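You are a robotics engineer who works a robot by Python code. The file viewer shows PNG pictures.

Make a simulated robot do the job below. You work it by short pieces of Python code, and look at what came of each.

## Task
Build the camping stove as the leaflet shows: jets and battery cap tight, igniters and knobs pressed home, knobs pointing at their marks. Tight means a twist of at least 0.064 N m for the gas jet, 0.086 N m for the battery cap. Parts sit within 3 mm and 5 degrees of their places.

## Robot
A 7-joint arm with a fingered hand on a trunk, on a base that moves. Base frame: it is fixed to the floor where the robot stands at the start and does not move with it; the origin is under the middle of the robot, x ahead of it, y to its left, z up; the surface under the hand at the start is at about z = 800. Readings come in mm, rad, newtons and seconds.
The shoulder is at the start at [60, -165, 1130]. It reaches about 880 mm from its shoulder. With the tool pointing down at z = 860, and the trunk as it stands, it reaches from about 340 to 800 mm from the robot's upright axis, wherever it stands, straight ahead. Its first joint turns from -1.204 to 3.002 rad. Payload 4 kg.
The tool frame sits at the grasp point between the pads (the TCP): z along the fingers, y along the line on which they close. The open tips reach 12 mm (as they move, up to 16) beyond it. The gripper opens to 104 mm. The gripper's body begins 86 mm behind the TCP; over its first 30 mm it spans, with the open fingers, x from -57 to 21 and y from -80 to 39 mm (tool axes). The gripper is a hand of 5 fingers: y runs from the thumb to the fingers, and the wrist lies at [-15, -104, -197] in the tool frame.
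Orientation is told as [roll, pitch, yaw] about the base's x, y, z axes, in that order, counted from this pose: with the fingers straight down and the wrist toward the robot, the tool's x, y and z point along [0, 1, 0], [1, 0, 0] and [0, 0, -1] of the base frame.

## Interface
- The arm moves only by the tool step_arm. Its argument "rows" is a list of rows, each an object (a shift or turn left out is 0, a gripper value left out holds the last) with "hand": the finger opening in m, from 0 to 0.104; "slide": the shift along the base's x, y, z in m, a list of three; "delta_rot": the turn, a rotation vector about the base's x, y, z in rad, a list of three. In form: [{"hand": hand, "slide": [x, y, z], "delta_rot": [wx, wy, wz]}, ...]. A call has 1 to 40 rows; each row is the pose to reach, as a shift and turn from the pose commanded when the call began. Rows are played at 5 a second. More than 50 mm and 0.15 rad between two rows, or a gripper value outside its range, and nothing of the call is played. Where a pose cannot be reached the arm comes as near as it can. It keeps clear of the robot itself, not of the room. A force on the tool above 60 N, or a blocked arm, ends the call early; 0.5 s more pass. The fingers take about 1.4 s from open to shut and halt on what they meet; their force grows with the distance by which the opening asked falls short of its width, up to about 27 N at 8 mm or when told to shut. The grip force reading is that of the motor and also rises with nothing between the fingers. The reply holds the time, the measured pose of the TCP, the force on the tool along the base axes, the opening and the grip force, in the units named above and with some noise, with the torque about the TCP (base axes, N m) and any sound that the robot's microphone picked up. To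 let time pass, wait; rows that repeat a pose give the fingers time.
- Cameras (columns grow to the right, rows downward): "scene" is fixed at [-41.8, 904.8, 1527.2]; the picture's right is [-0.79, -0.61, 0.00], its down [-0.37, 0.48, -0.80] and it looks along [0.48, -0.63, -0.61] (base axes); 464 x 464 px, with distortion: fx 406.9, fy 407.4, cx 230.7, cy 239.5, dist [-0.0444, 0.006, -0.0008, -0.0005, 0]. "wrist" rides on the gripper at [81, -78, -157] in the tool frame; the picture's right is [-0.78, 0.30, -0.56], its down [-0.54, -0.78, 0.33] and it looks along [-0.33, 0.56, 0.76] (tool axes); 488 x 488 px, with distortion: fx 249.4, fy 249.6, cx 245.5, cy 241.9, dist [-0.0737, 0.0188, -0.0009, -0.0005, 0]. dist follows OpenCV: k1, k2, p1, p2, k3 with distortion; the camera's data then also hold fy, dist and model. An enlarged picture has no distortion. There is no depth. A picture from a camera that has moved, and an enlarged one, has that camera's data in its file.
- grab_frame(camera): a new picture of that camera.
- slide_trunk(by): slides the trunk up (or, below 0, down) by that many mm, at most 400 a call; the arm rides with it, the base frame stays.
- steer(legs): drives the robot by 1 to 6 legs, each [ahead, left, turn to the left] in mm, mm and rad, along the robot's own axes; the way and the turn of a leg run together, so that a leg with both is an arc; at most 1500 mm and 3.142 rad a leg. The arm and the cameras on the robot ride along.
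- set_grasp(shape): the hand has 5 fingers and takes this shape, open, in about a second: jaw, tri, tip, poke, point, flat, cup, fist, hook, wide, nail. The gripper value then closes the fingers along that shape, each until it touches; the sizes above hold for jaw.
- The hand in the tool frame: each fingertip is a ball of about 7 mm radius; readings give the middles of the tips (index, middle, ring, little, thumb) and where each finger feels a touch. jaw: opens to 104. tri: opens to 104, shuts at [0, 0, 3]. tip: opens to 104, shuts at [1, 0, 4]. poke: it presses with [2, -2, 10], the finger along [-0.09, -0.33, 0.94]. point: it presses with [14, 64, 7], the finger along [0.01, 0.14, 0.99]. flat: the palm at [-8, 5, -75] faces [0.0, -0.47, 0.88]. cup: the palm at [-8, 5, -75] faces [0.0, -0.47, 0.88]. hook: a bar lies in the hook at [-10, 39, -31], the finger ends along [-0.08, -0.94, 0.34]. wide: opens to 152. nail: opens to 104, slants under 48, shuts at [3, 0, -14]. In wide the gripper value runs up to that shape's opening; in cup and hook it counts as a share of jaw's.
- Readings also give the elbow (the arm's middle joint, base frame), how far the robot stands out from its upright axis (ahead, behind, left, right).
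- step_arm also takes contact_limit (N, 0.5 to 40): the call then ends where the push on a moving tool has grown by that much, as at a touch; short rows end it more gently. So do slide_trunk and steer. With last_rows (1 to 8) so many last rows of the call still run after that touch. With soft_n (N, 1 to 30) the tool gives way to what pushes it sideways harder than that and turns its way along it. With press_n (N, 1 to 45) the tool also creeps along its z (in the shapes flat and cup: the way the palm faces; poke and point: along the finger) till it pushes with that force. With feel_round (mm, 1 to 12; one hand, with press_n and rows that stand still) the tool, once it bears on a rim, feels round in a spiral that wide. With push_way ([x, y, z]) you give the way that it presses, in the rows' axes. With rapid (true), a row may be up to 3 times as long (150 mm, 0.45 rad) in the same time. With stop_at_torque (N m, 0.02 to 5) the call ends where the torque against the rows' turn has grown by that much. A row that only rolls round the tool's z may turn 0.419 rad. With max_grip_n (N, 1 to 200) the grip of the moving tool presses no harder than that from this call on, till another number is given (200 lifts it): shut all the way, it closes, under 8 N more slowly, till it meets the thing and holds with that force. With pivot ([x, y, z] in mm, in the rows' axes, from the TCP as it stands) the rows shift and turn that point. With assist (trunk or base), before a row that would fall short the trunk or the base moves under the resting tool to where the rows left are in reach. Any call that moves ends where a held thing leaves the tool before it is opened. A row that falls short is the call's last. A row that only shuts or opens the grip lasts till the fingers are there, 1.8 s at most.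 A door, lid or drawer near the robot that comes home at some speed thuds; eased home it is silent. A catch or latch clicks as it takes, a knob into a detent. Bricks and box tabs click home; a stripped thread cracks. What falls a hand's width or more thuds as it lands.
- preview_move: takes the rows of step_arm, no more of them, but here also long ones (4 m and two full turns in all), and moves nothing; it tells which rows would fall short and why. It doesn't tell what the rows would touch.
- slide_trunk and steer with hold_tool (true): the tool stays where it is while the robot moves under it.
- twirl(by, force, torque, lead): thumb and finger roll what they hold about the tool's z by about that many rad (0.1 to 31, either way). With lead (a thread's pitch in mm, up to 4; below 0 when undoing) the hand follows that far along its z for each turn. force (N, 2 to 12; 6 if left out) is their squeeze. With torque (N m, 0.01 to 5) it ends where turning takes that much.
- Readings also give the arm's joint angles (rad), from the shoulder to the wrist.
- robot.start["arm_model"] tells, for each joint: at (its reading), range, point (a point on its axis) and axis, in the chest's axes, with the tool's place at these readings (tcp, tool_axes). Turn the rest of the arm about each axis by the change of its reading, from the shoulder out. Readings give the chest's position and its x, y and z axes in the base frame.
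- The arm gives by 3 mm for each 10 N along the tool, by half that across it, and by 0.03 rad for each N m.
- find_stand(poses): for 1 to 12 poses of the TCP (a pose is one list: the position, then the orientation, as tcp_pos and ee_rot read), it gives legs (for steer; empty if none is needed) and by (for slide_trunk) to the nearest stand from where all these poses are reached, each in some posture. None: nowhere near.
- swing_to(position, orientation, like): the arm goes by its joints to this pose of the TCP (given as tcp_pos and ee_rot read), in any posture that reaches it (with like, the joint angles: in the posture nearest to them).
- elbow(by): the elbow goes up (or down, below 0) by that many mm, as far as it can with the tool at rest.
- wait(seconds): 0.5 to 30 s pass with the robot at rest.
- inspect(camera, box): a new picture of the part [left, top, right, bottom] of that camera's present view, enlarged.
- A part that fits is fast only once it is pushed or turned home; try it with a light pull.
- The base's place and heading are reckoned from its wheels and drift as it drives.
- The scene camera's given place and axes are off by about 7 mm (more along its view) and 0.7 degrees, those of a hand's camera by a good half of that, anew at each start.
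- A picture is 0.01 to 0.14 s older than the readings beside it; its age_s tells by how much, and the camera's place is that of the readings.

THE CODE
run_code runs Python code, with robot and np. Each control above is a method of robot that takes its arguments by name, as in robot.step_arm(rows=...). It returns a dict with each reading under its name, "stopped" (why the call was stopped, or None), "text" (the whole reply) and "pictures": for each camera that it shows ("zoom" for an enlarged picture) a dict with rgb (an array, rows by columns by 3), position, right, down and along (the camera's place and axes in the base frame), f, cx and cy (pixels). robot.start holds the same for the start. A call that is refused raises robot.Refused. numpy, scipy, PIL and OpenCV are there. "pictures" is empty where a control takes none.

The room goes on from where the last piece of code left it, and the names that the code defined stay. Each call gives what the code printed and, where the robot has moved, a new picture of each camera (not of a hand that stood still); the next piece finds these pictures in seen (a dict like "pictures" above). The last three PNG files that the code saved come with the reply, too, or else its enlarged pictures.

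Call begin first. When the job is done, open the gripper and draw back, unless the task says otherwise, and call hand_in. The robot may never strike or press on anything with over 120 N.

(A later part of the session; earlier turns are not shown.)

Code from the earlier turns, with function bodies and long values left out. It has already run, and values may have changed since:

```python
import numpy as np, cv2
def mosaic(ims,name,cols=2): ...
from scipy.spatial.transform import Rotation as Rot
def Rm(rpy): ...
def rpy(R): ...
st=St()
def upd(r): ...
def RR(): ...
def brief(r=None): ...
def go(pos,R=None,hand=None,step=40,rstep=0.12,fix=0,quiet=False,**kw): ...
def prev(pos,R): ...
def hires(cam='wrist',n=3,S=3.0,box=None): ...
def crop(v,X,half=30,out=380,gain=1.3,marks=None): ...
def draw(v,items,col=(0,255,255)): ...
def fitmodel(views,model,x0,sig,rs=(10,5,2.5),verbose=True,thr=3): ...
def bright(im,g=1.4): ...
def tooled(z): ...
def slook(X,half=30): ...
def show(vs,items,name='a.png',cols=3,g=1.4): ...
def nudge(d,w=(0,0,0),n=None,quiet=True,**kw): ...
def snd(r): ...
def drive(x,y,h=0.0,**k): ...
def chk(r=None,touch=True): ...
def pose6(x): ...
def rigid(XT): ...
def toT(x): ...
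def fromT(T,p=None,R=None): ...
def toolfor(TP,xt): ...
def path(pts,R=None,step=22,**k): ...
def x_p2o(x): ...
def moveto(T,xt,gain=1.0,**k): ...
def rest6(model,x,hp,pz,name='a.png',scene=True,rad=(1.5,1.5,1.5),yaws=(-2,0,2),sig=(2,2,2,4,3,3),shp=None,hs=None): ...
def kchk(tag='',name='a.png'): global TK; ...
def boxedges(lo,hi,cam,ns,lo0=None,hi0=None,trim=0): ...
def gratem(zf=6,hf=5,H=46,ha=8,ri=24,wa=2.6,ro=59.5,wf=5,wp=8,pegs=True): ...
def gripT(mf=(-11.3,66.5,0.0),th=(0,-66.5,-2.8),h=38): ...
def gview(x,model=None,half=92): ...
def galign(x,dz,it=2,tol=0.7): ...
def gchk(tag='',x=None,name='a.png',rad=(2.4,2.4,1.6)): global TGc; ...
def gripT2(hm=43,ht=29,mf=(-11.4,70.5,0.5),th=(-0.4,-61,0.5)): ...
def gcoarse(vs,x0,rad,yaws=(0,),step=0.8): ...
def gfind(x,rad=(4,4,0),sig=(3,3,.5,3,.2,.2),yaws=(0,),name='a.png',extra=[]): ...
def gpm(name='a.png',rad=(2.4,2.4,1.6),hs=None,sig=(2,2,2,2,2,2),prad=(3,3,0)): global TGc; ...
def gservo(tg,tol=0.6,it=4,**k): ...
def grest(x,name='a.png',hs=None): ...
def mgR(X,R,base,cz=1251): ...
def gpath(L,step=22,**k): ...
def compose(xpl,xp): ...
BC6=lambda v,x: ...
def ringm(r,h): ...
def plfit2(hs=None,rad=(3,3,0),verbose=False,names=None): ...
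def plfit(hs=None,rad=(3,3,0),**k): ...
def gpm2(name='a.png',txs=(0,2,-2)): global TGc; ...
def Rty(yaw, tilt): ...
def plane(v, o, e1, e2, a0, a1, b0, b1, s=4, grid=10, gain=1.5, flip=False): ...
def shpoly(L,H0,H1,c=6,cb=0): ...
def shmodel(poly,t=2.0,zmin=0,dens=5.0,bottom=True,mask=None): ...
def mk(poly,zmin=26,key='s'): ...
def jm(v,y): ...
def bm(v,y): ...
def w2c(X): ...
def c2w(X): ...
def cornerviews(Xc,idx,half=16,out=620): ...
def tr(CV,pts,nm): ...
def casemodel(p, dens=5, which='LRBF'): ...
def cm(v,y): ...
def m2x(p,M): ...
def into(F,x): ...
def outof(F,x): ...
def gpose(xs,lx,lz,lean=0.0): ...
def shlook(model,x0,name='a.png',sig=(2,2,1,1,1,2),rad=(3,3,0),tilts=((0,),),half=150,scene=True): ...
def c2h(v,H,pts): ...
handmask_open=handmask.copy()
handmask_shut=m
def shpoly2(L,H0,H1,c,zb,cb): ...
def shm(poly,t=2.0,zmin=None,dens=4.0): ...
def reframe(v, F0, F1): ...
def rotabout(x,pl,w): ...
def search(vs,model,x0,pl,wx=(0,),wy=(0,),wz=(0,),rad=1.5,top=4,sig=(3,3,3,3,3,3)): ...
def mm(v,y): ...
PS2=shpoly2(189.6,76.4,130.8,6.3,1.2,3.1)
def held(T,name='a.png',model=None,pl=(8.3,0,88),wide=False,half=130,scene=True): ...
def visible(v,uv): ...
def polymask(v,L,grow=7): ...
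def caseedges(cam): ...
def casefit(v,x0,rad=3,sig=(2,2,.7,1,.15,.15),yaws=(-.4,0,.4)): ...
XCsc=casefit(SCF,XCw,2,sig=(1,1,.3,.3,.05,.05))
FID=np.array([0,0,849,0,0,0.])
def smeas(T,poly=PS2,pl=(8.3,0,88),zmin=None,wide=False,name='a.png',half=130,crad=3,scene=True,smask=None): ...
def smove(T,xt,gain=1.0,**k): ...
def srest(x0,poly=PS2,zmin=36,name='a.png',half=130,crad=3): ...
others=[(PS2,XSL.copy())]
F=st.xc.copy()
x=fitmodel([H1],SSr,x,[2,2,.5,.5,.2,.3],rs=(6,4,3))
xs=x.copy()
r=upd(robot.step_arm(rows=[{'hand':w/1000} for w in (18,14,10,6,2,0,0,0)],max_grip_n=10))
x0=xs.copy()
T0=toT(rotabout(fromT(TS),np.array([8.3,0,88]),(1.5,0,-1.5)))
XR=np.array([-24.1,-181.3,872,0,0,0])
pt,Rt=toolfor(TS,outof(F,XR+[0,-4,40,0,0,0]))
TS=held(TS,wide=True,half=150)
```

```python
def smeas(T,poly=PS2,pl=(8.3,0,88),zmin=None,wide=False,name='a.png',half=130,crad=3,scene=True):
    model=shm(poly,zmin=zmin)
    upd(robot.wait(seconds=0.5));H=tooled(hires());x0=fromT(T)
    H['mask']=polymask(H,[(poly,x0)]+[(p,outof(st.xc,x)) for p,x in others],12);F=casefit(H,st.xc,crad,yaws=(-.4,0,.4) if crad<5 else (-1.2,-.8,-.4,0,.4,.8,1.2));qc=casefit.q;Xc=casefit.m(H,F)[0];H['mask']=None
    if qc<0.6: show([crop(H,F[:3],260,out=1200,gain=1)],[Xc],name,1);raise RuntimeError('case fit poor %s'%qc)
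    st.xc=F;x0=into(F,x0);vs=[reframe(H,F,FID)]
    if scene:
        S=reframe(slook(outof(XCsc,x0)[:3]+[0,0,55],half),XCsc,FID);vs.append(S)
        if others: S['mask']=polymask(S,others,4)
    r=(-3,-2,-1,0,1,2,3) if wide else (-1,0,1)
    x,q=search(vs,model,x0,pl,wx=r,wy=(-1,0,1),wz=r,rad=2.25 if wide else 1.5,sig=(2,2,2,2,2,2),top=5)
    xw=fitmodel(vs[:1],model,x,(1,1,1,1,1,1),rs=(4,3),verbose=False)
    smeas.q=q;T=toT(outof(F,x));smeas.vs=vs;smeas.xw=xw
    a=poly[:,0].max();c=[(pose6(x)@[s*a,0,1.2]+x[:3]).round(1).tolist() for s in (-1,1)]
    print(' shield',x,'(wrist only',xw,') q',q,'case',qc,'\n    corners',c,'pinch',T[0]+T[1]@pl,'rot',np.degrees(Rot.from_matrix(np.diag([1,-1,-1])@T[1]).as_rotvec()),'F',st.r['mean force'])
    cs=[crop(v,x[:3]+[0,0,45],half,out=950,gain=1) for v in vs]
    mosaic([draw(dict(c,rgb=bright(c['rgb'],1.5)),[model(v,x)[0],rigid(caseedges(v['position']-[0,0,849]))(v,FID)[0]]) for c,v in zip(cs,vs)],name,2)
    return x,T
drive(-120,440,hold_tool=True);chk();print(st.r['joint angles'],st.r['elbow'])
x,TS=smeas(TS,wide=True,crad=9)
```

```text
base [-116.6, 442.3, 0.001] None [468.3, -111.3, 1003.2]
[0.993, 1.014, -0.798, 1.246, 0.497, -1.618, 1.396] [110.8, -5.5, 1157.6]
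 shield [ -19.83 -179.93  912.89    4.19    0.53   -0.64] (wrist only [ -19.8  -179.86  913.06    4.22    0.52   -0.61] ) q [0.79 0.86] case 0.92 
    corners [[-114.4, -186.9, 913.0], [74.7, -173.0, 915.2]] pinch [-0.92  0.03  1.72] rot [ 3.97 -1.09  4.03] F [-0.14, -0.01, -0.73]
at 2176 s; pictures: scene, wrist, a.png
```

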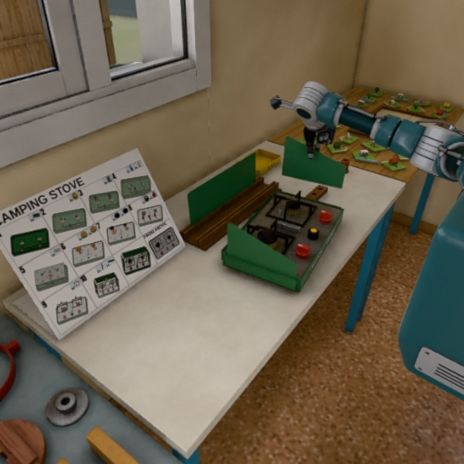

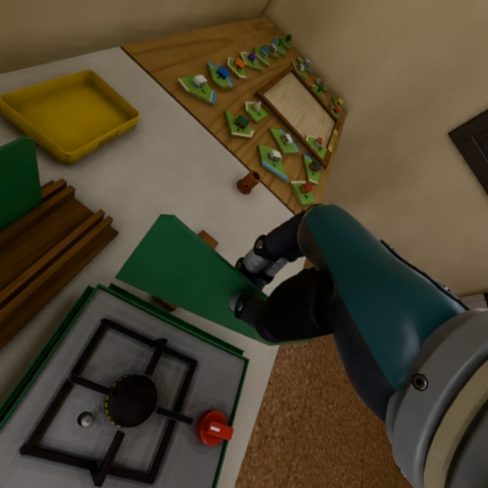

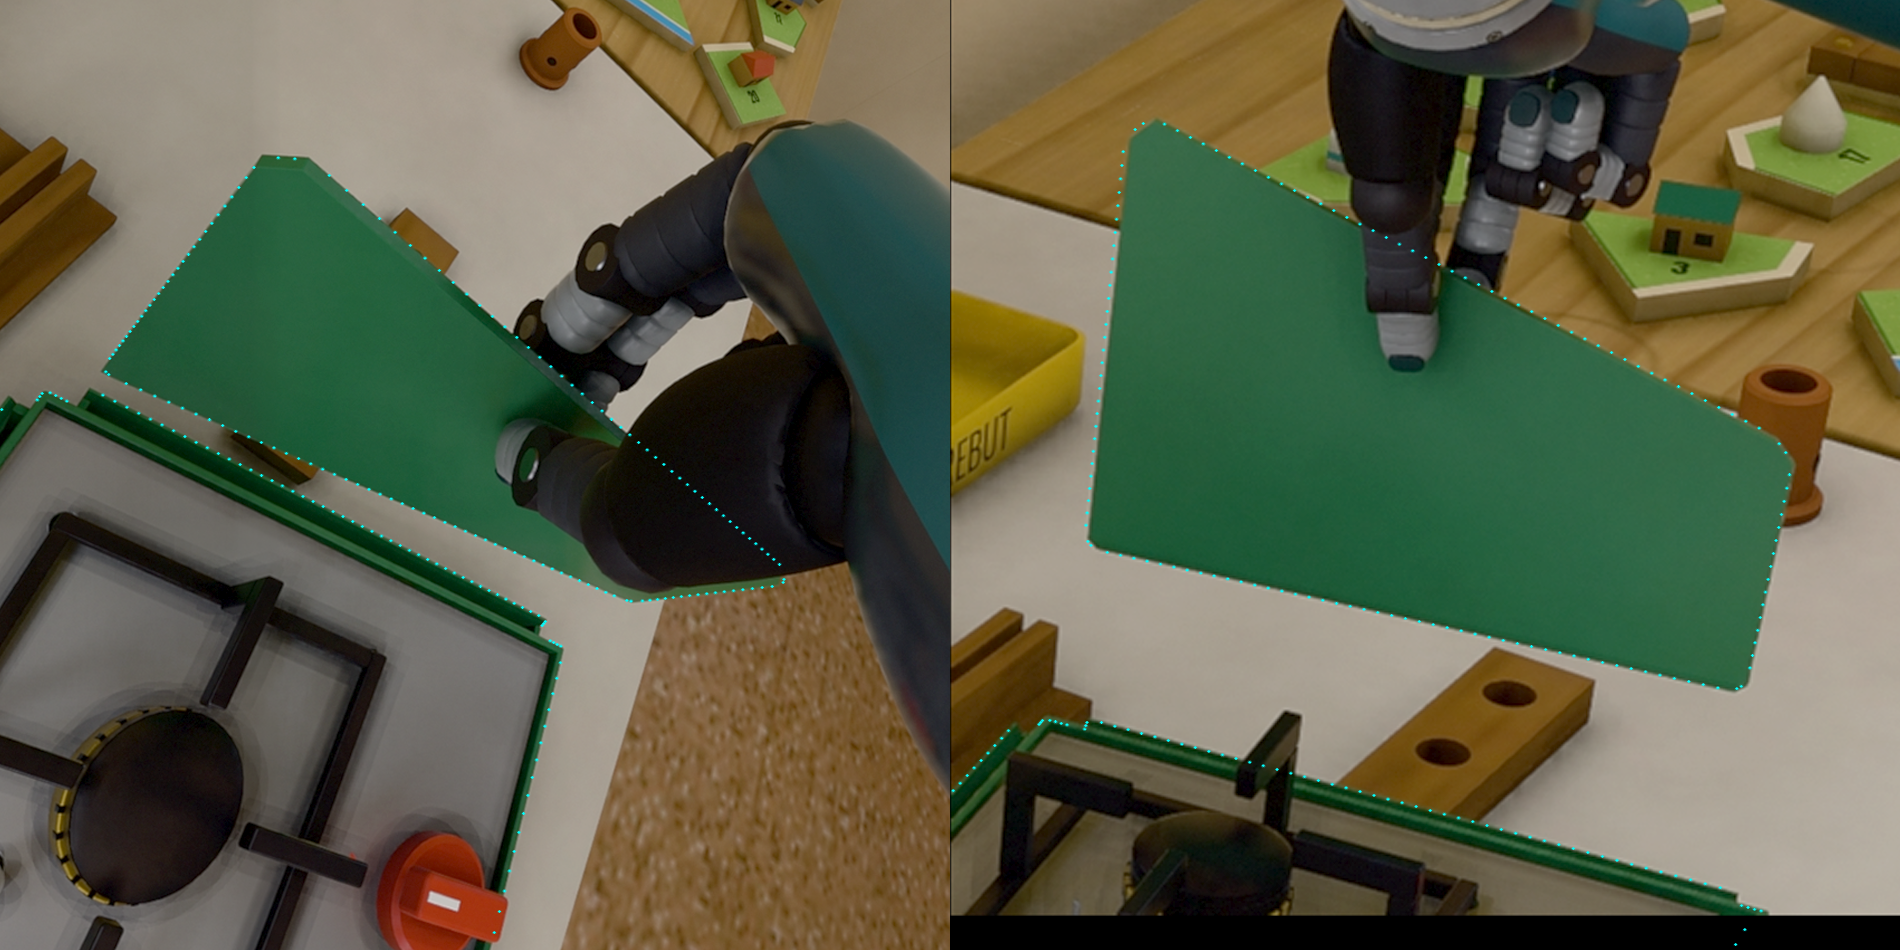

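```python
smove(TS,[-24.1,-182.2,860,0,0,0],n=10,contact_limit=2.5);chk()
x,TS=smeas(TS,wide=True)
smove(TS,[-24.1,-182.2,854.5,0,0,0.5],contact_limit=2.5);chk()
x,TS=smeas(TS)
```

```text
shield [ -24.28 -181.42  860.     -1.17   -0.19    0.38] (wrist only [ -24.34 -181.52  859.57   -1.21   -0.08    0.43] ) q [0.8 0.9] case 0.92 
    corners [[-119.1, -179.5, 861.8], [70.5, -183.4, 860.6]] pinch [-0.79 -0.32  1.57] rot [ 3.68 -0.72  2.8 ] F [0.09, 0.26, -0.61]
 shield [ -24.07 -183.16  854.08   -0.27   -0.09    0.56] (wrist only [ -23.96 -183.17  853.92   -0.27   -0.08    0.51] ) q [0.83 0.9 ] case 0.9 
    corners [[-118.8, -182.7, 856.2], [70.7, -183.6, 854.3]] pinch [-0.76 -0.08  1.97] rot [ 3.81 -0.62  2.74] F [-0.03, -0.11, -1.06]
at 2180 s; pictures: scene, wrist, a.png
```

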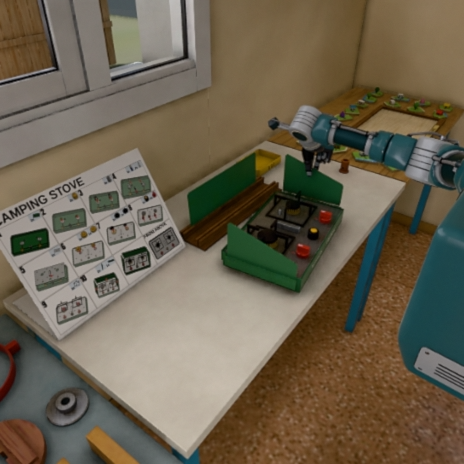

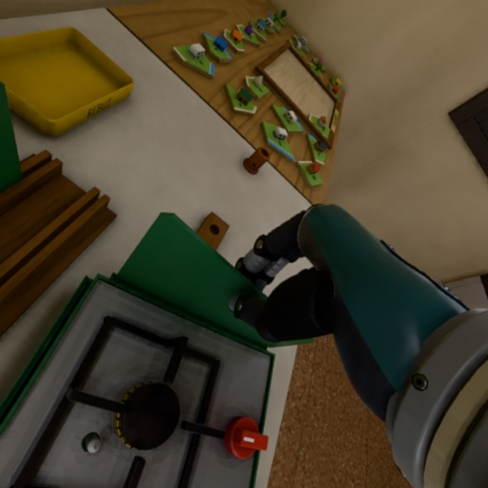

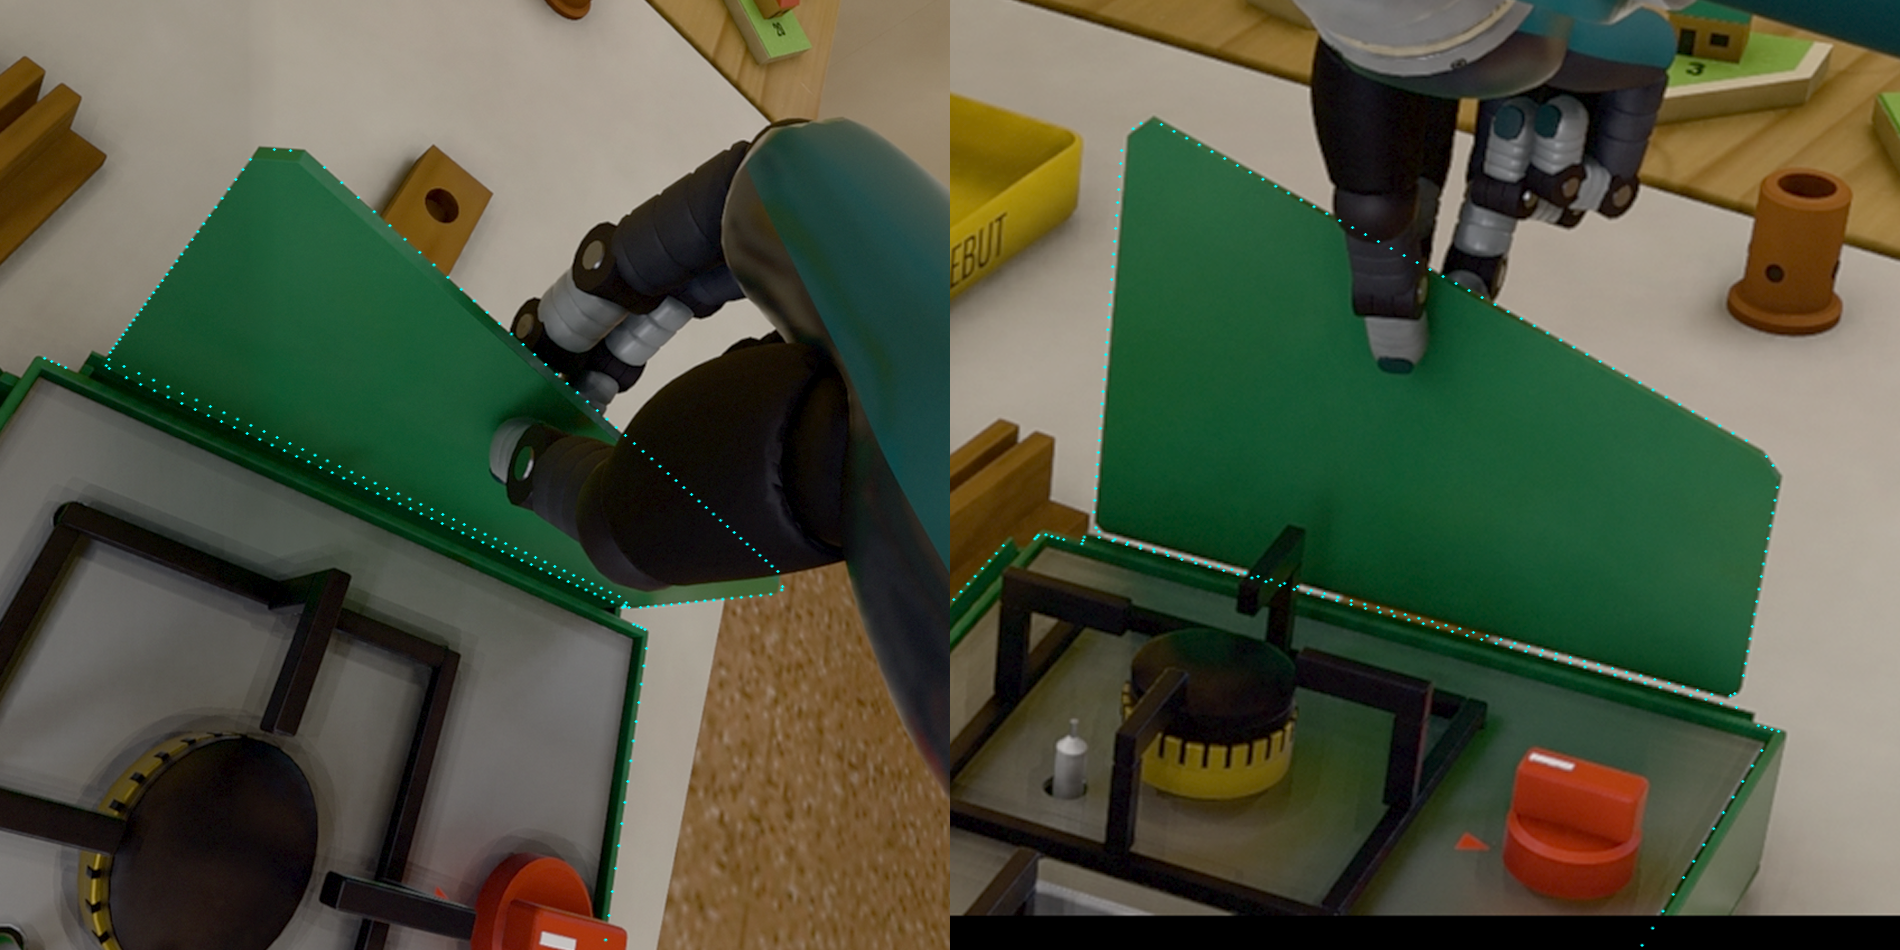

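```python
smove(TS,[-24.1,-181.9,842,-0.1,0,0.3],n=6,contact_limit=2.5,quiet=False)
x,TS=smeas(TS,zmin=12)
```

```text
t 2181.5 p [466.4, -112.9, 933.1] rot [-0.015, -0.068, -1.435] F [1.1, 0.0, -0.2] T [0.01, -0.02, 0.03] w 0.2 g 9.9 stop None
 shield [ -26.19 -183.21  843.4    -0.04   -1.14    1.57] (wrist only [ -26.11 -182.02  842.91    0.29   -0.28    1.54] ) q [0.73 0.96] case 0.91 
    corners [[-120.9, -183.1, 847.2], [68.6, -183.3, 842.0]] pinch [-0.79 -0.12  1.95] rot [2.71 0.38 2.98] F [1.39, 0.36, -0.13]
at 2182 s; pictures: scene, wrist, a.png
```

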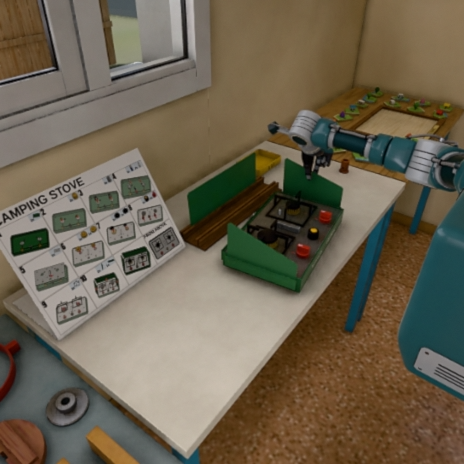

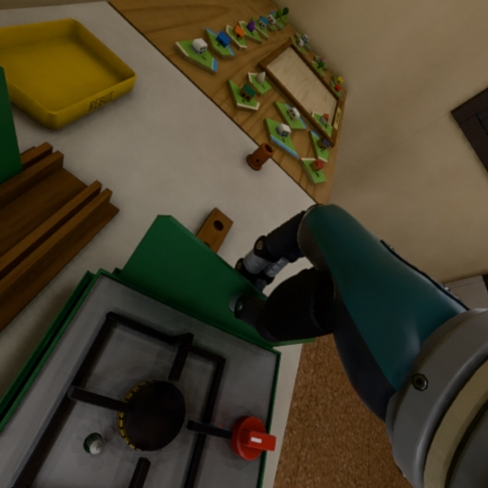

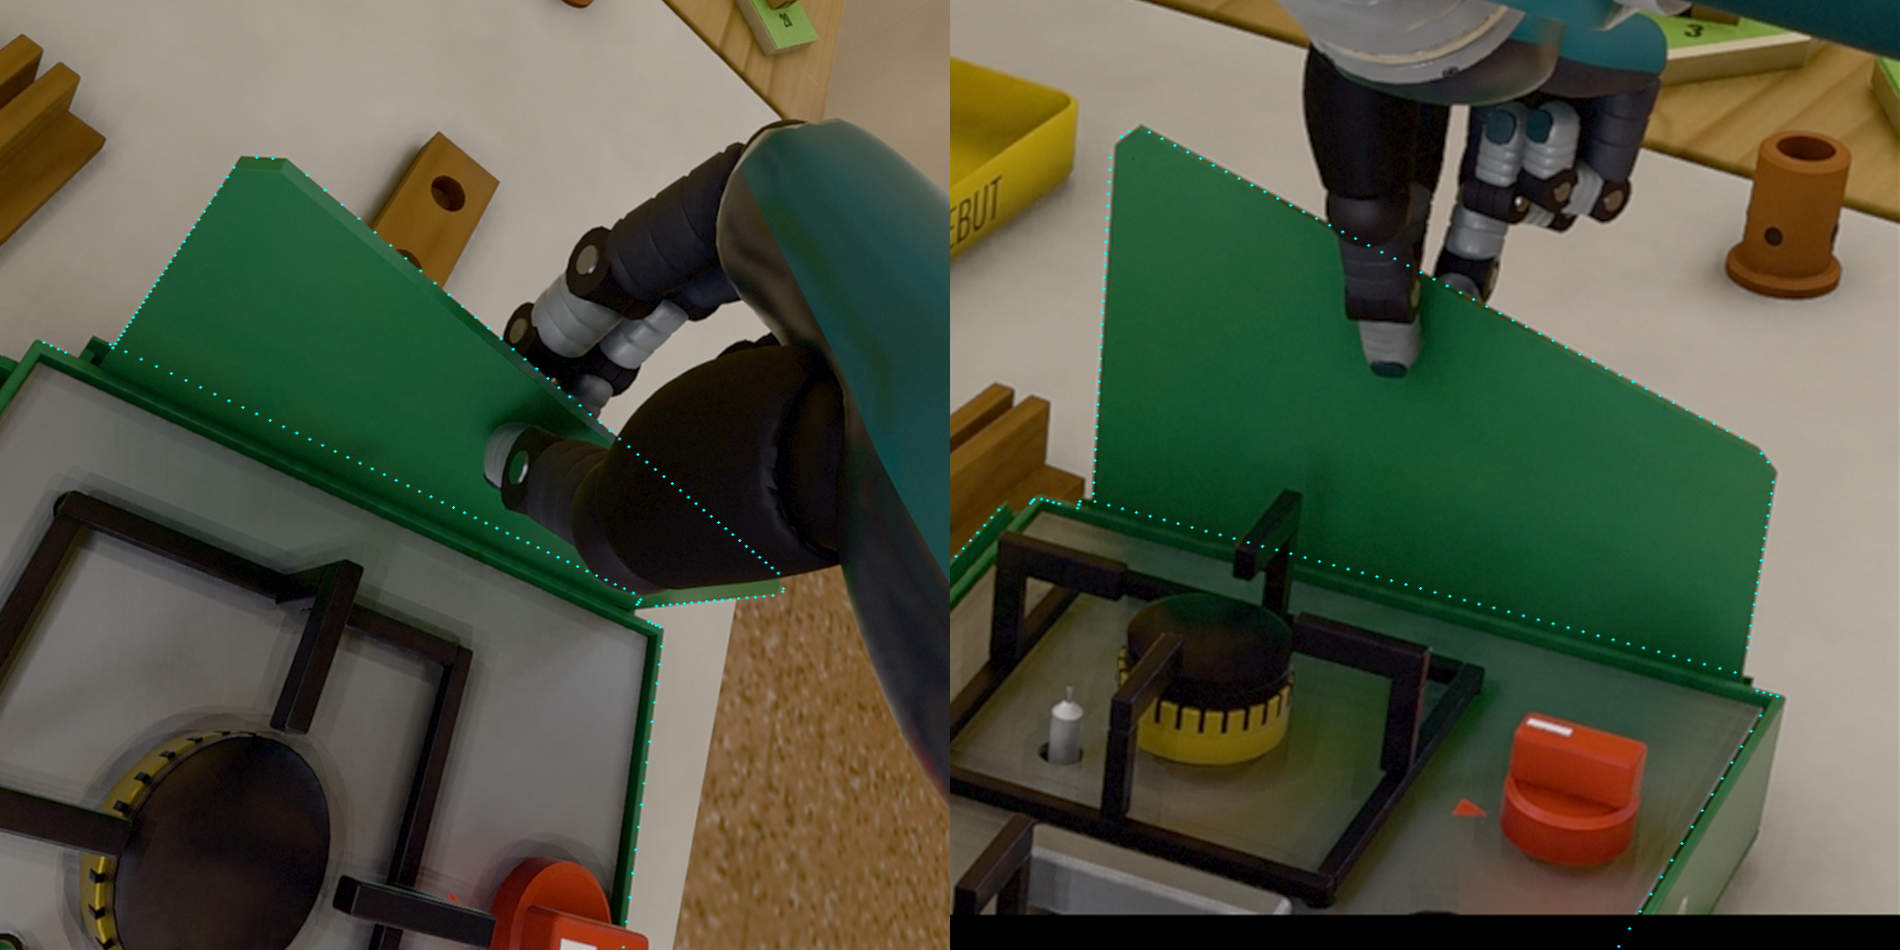

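```python
smove(TS,[-23.8,-182.0,839,0,-0.3,0.3],n=5,contact_limit=2.5,quiet=False)
x,TS=smeas(TS,zmin=15)
```

```text
t 2183.6 p [466.4, -113.8, 932.0] rot [0.004, -0.054, -1.431] F [2.0, 0.4, 0.9] T [0.02, -0.01, -0.01] w 0.1 g 10.3 stop stopped in row 5: the force on the tool changed by as much as was asked; the commanded pose now lies on the row's line, as far along as the tool got
 shield [ -26.02 -183.79  843.14   -0.17   -1.14    1.92] (wrist only [ -26.02 -182.02  842.42    0.28    0.14    1.93] ) q [0.74 0.93] case 0.92 
    corners [[-120.7, -183.5, 847.5], [68.8, -184.0, 841.2]] pinch [-0.4  -0.15  1.43] rot [1.91 1.81 2.66] F [1.8, -0.13, 0.79]
at 2184 s; pictures: scene, wrist, a.png
```

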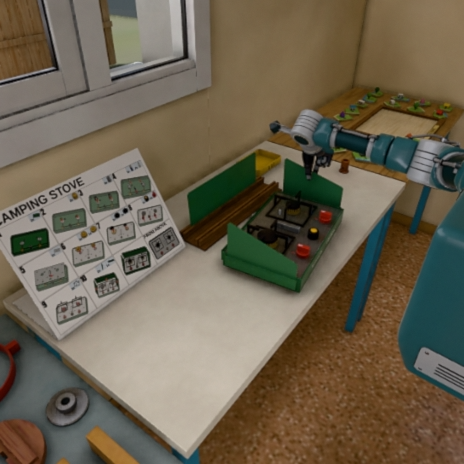

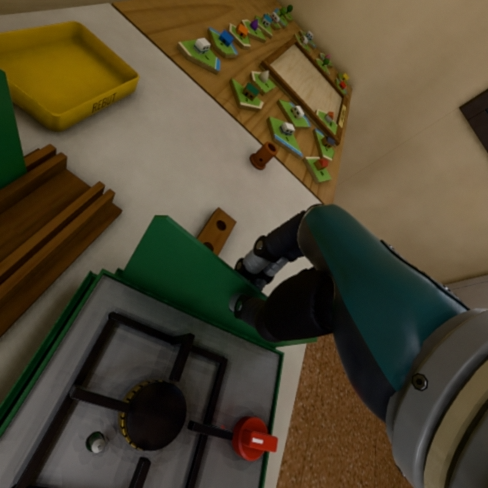

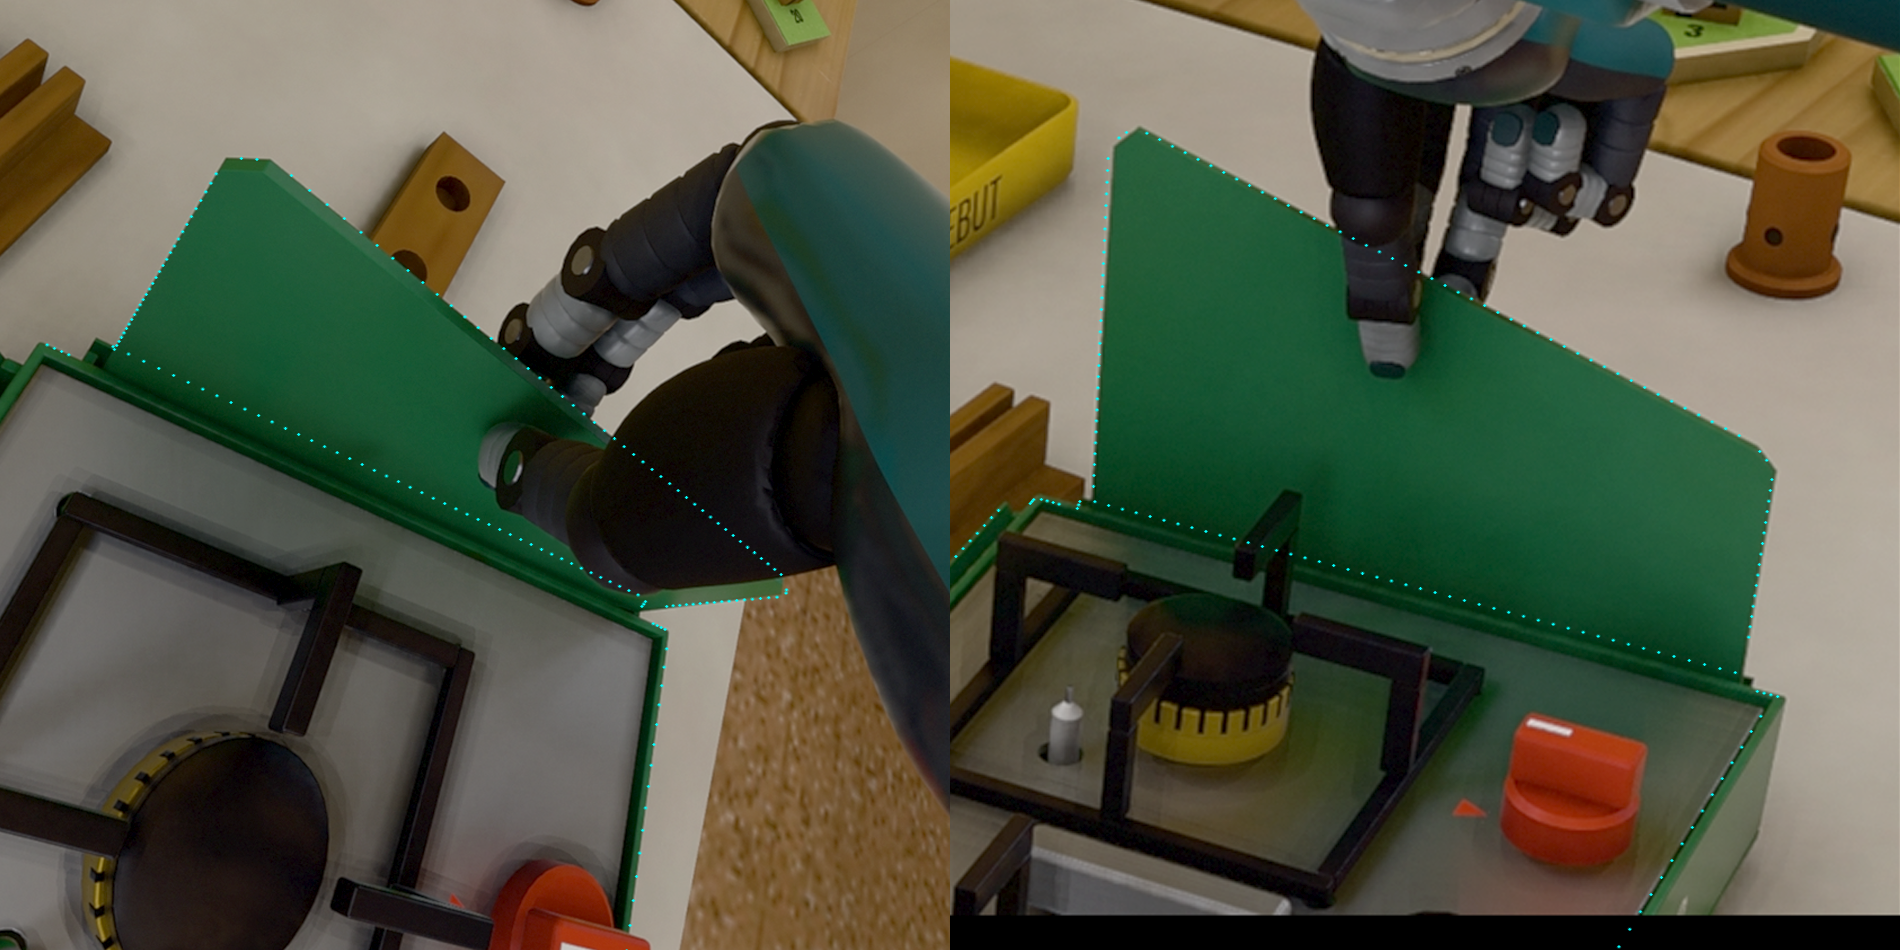

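```python
Rc=pose6(st.xc)
nudge(Rc@[3.0,0.5,1.5],n=3,contact_limit=5,quiet=False)
x,TS=smeas(TS,zmin=12)
```

```text
t 2185.2 p [468.1, -112.5, 933.7] rot [0.004, -0.054, -1.431] F [-0.2, 0.6, -0.2] T [0.0, 0.03, 0.0] w 0.1 g 9.4 stop None
 shield [ -23.41 -183.31  843.1    -0.15   -0.96    1.12] (wrist only [ -23.36 -181.79  842.58    0.27    0.1     1.11] ) q [0.72 0.95] case 0.92 
    corners [[-118.2, -183.0, 846.1], [71.4, -183.5, 842.4]] pinch [-0.72 -0.07  1.96] rot [2.05 1.13 2.61] F [-0.19, 0.29, -0.89]
at 2186 s; pictures: scene, wrist, a.png
```

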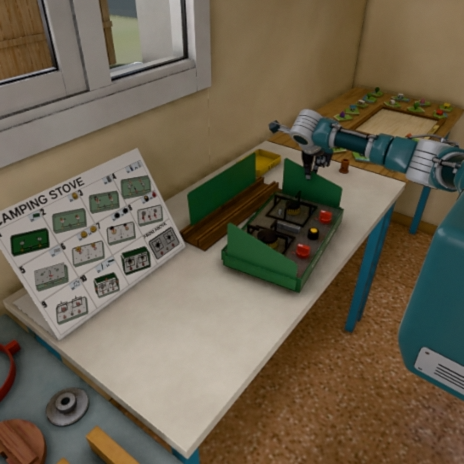

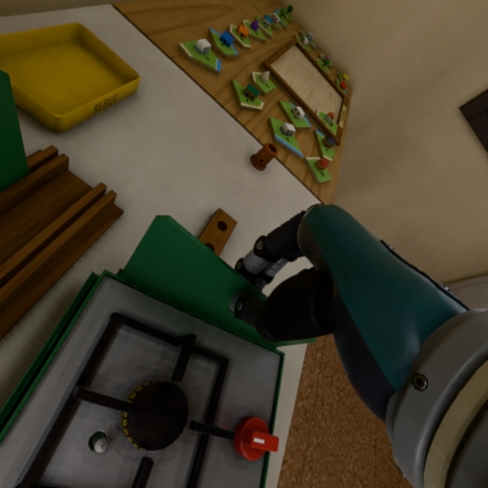

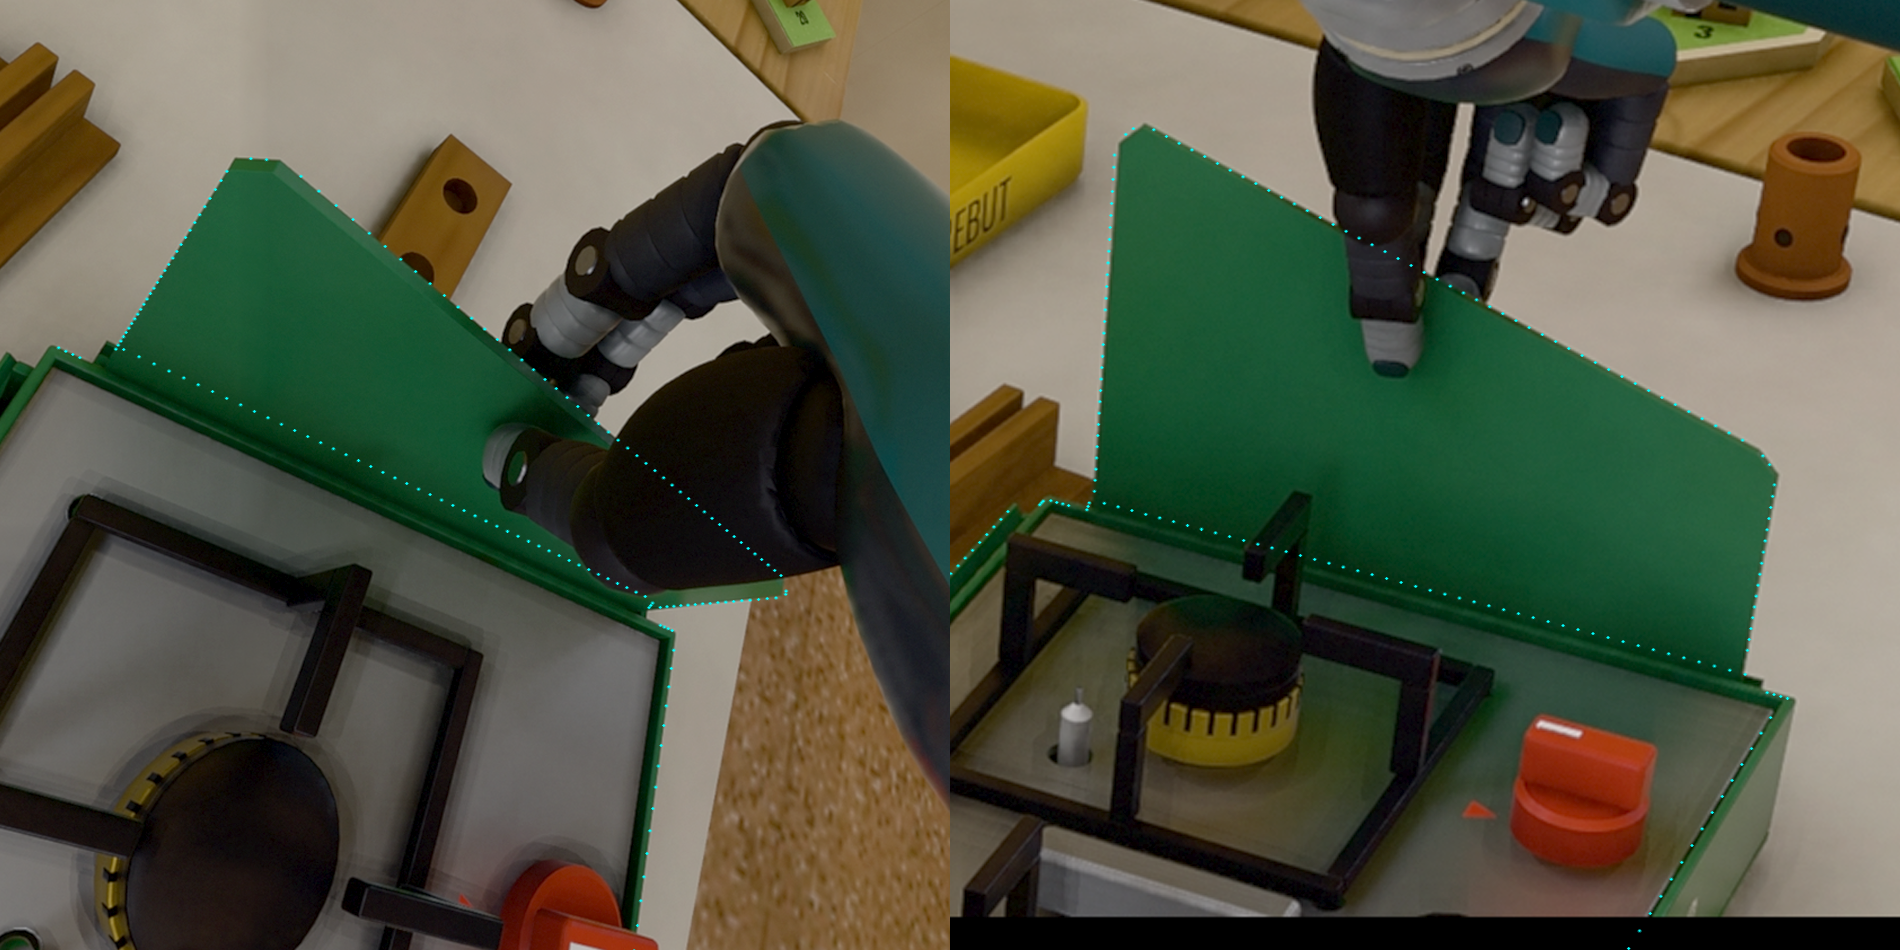

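```python
nudge(Rc@[-0.8,0,-11],Rc@[0,-0.008,0],n=5,contact_limit=3,quiet=False)
x,TS=smeas(TS,zmin=23)
if not st.r['stopped'] and x[2]<835:
    d=np.array([-24.1-(x[0]+88*np.radians(x[5])),0,815-x[2]]);d[0]=np.clip(d[0],-1.5,1.5)
    nudge(Rc@d,n=9,contact_limit=3,quiet=False)
    x,TS=smeas(TS,zmin=36)
```

```text
t 2187.0 p [468.6, -113.7, 922.0] rot [0.013, -0.053, -1.431] F [0.4, -0.1, -0.6] T [-0.03, 0.01, -0.02] w 1.0 g 10.0 stop None
 shield [ -23.58 -183.41  832.43   -0.32   -0.83    1.18] (wrist only [ -23.57 -181.72  831.84    0.08    0.35    1.19] ) q [0.74 0.93] case 0.92 
    corners [[-118.3, -182.9, 835.6], [71.2, -183.9, 831.7]] pinch [-0.65  0.09  1.42] rot [2.2  1.66 2.47] F [-0.45, 0.06, -0.95]
t 2189.9 p [465.1, -113.4, 909.1] rot [0.013, -0.053, -1.431] F [0.1, 0.0, 0.2] T [-0.01, -0.01, -0.03] w 1.0 g 10.0 stop stopped in row 9: the force on the tool changed by as much as was asked; the commanded pose now lies on the row's line, as far along as the tool got
 shield [ -23.49 -183.68  820.27   -0.47   -1.36    0.26] (wrist only [ -23.47 -182.27  819.69   -0.18   -0.38    0.26] ) q [0.73 0.95] case 0.92 
    corners [[-118.3, -182.9, 821.9], [71.3, -184.4, 821.1]] pinch [-0.49 -0.01  1.3 ] rot [1.76 0.66 2.33] F [-0.13, 0.26, 0.54]
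at 2190 s; pictures: scene, wrist, a.png
```

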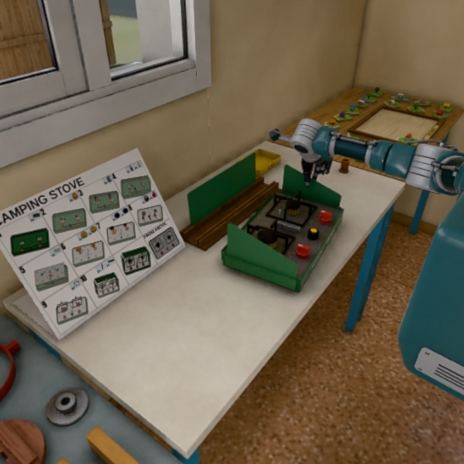

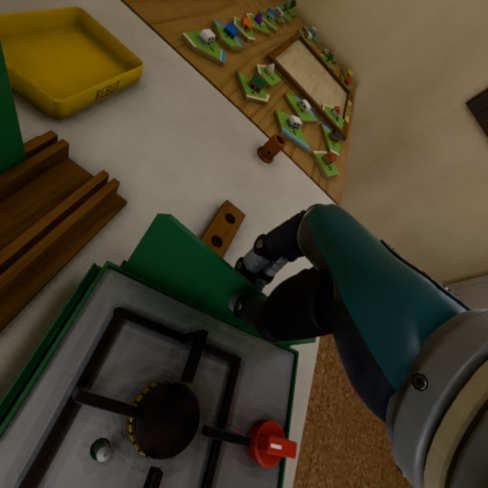

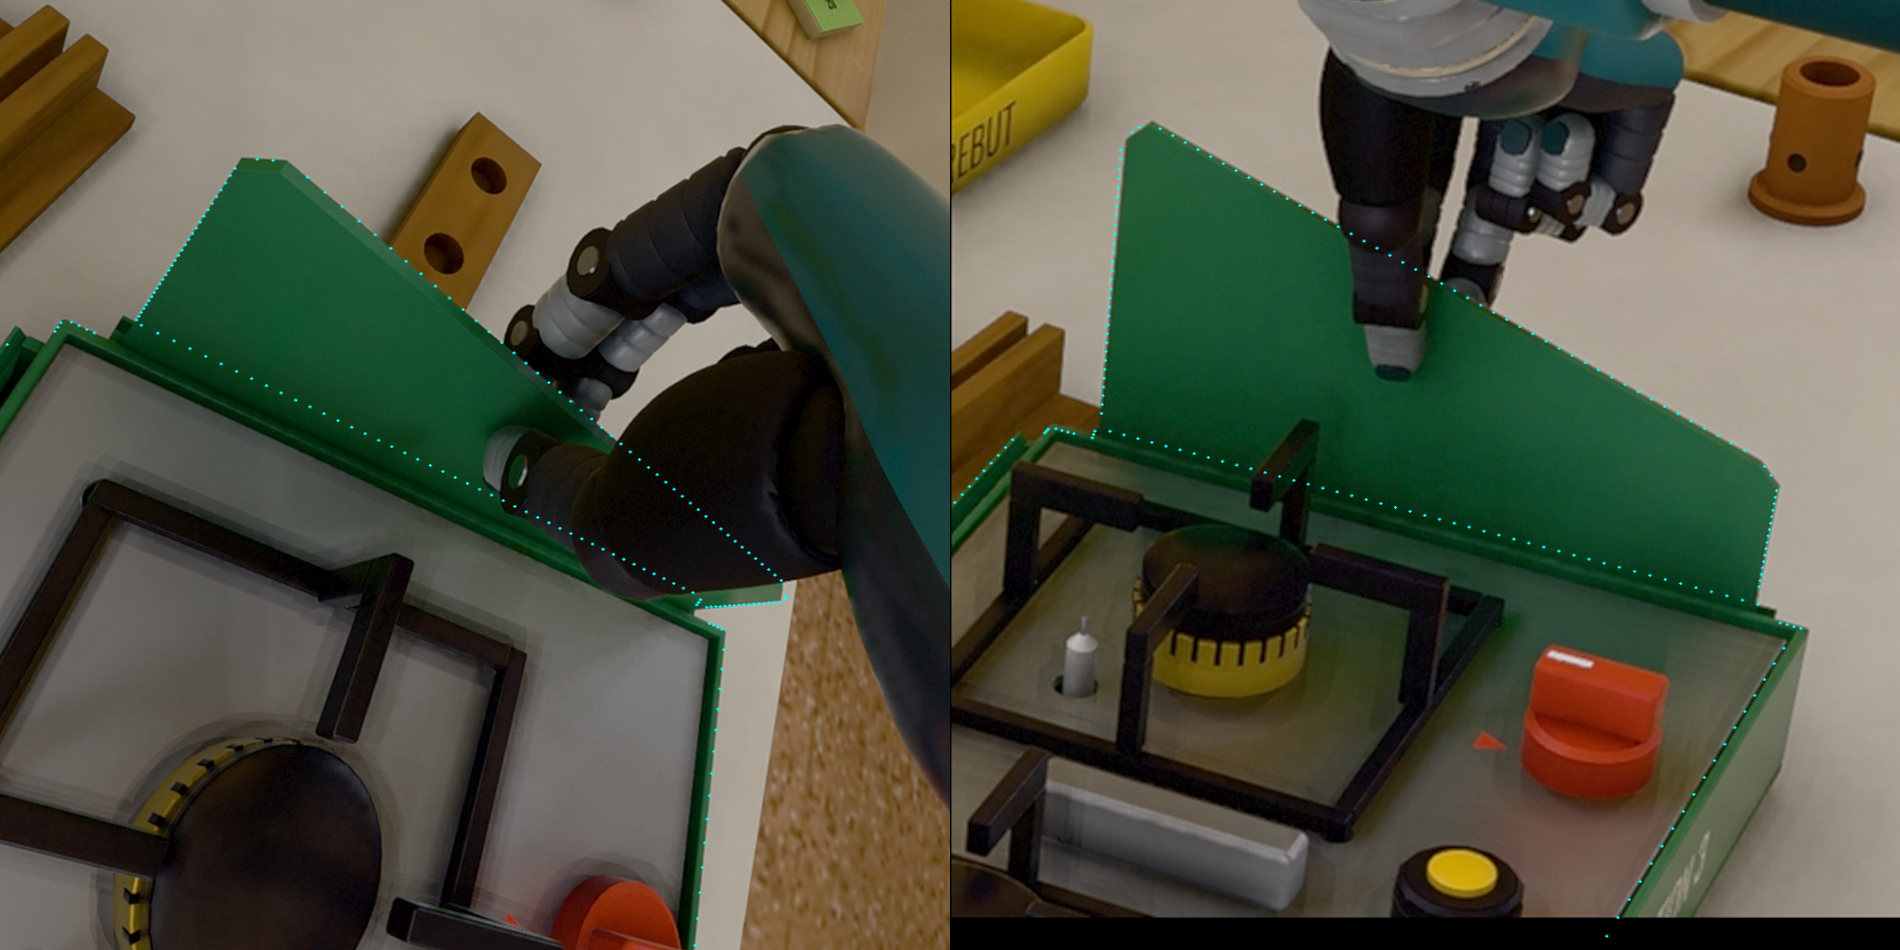

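```python
r=upd(robot.step_arm(rows=[{'hand':w/1000} for w in (4,8,12,16,20,22,22)]));snd(r);brief();print(r.get('touch'),r['fingertips'])
if not any(t is not None for t in (r.get('touch') or [])):
    nudge([0,0,50],n=7,contact_limit=2.5,quiet=False)
    nudge([0,0,60],n=3)
handmask=handmask_open
XSR=srest(np.array([-24.1,-181.3,819.5,0,0,0]))
```

```text
t 2192.9 p [465.0, -113.5, 909.0] rot [0.013, -0.053, -1.431] F [-0.9, 0.3, -0.2] T [0.03, -0.03, 0.0] w 21.6 g 0.0 stop None
None [[10.1, 17.9, 3.2], [-8.8, 18.2, 3.9], [-25.1, -6.8, -54.4], [-36.3, -7.8, -62.7], [0.0, -18.6, 3.0]]
t 2195.3 p [466.5, -111.3, 957.8] rot [0.014, -0.056, -1.431] F [-0.4, -1.2, 0.4] T [0.03, 0.02, 0.03] w 21.6 g 0.0 stop None
 rest [ -23.28 -184.08  820.28   -0.51   -0.52   -0.01] [0.62 1.  ] case 0.91
at 2197 s; pictures: scene, wrist, a.png
```

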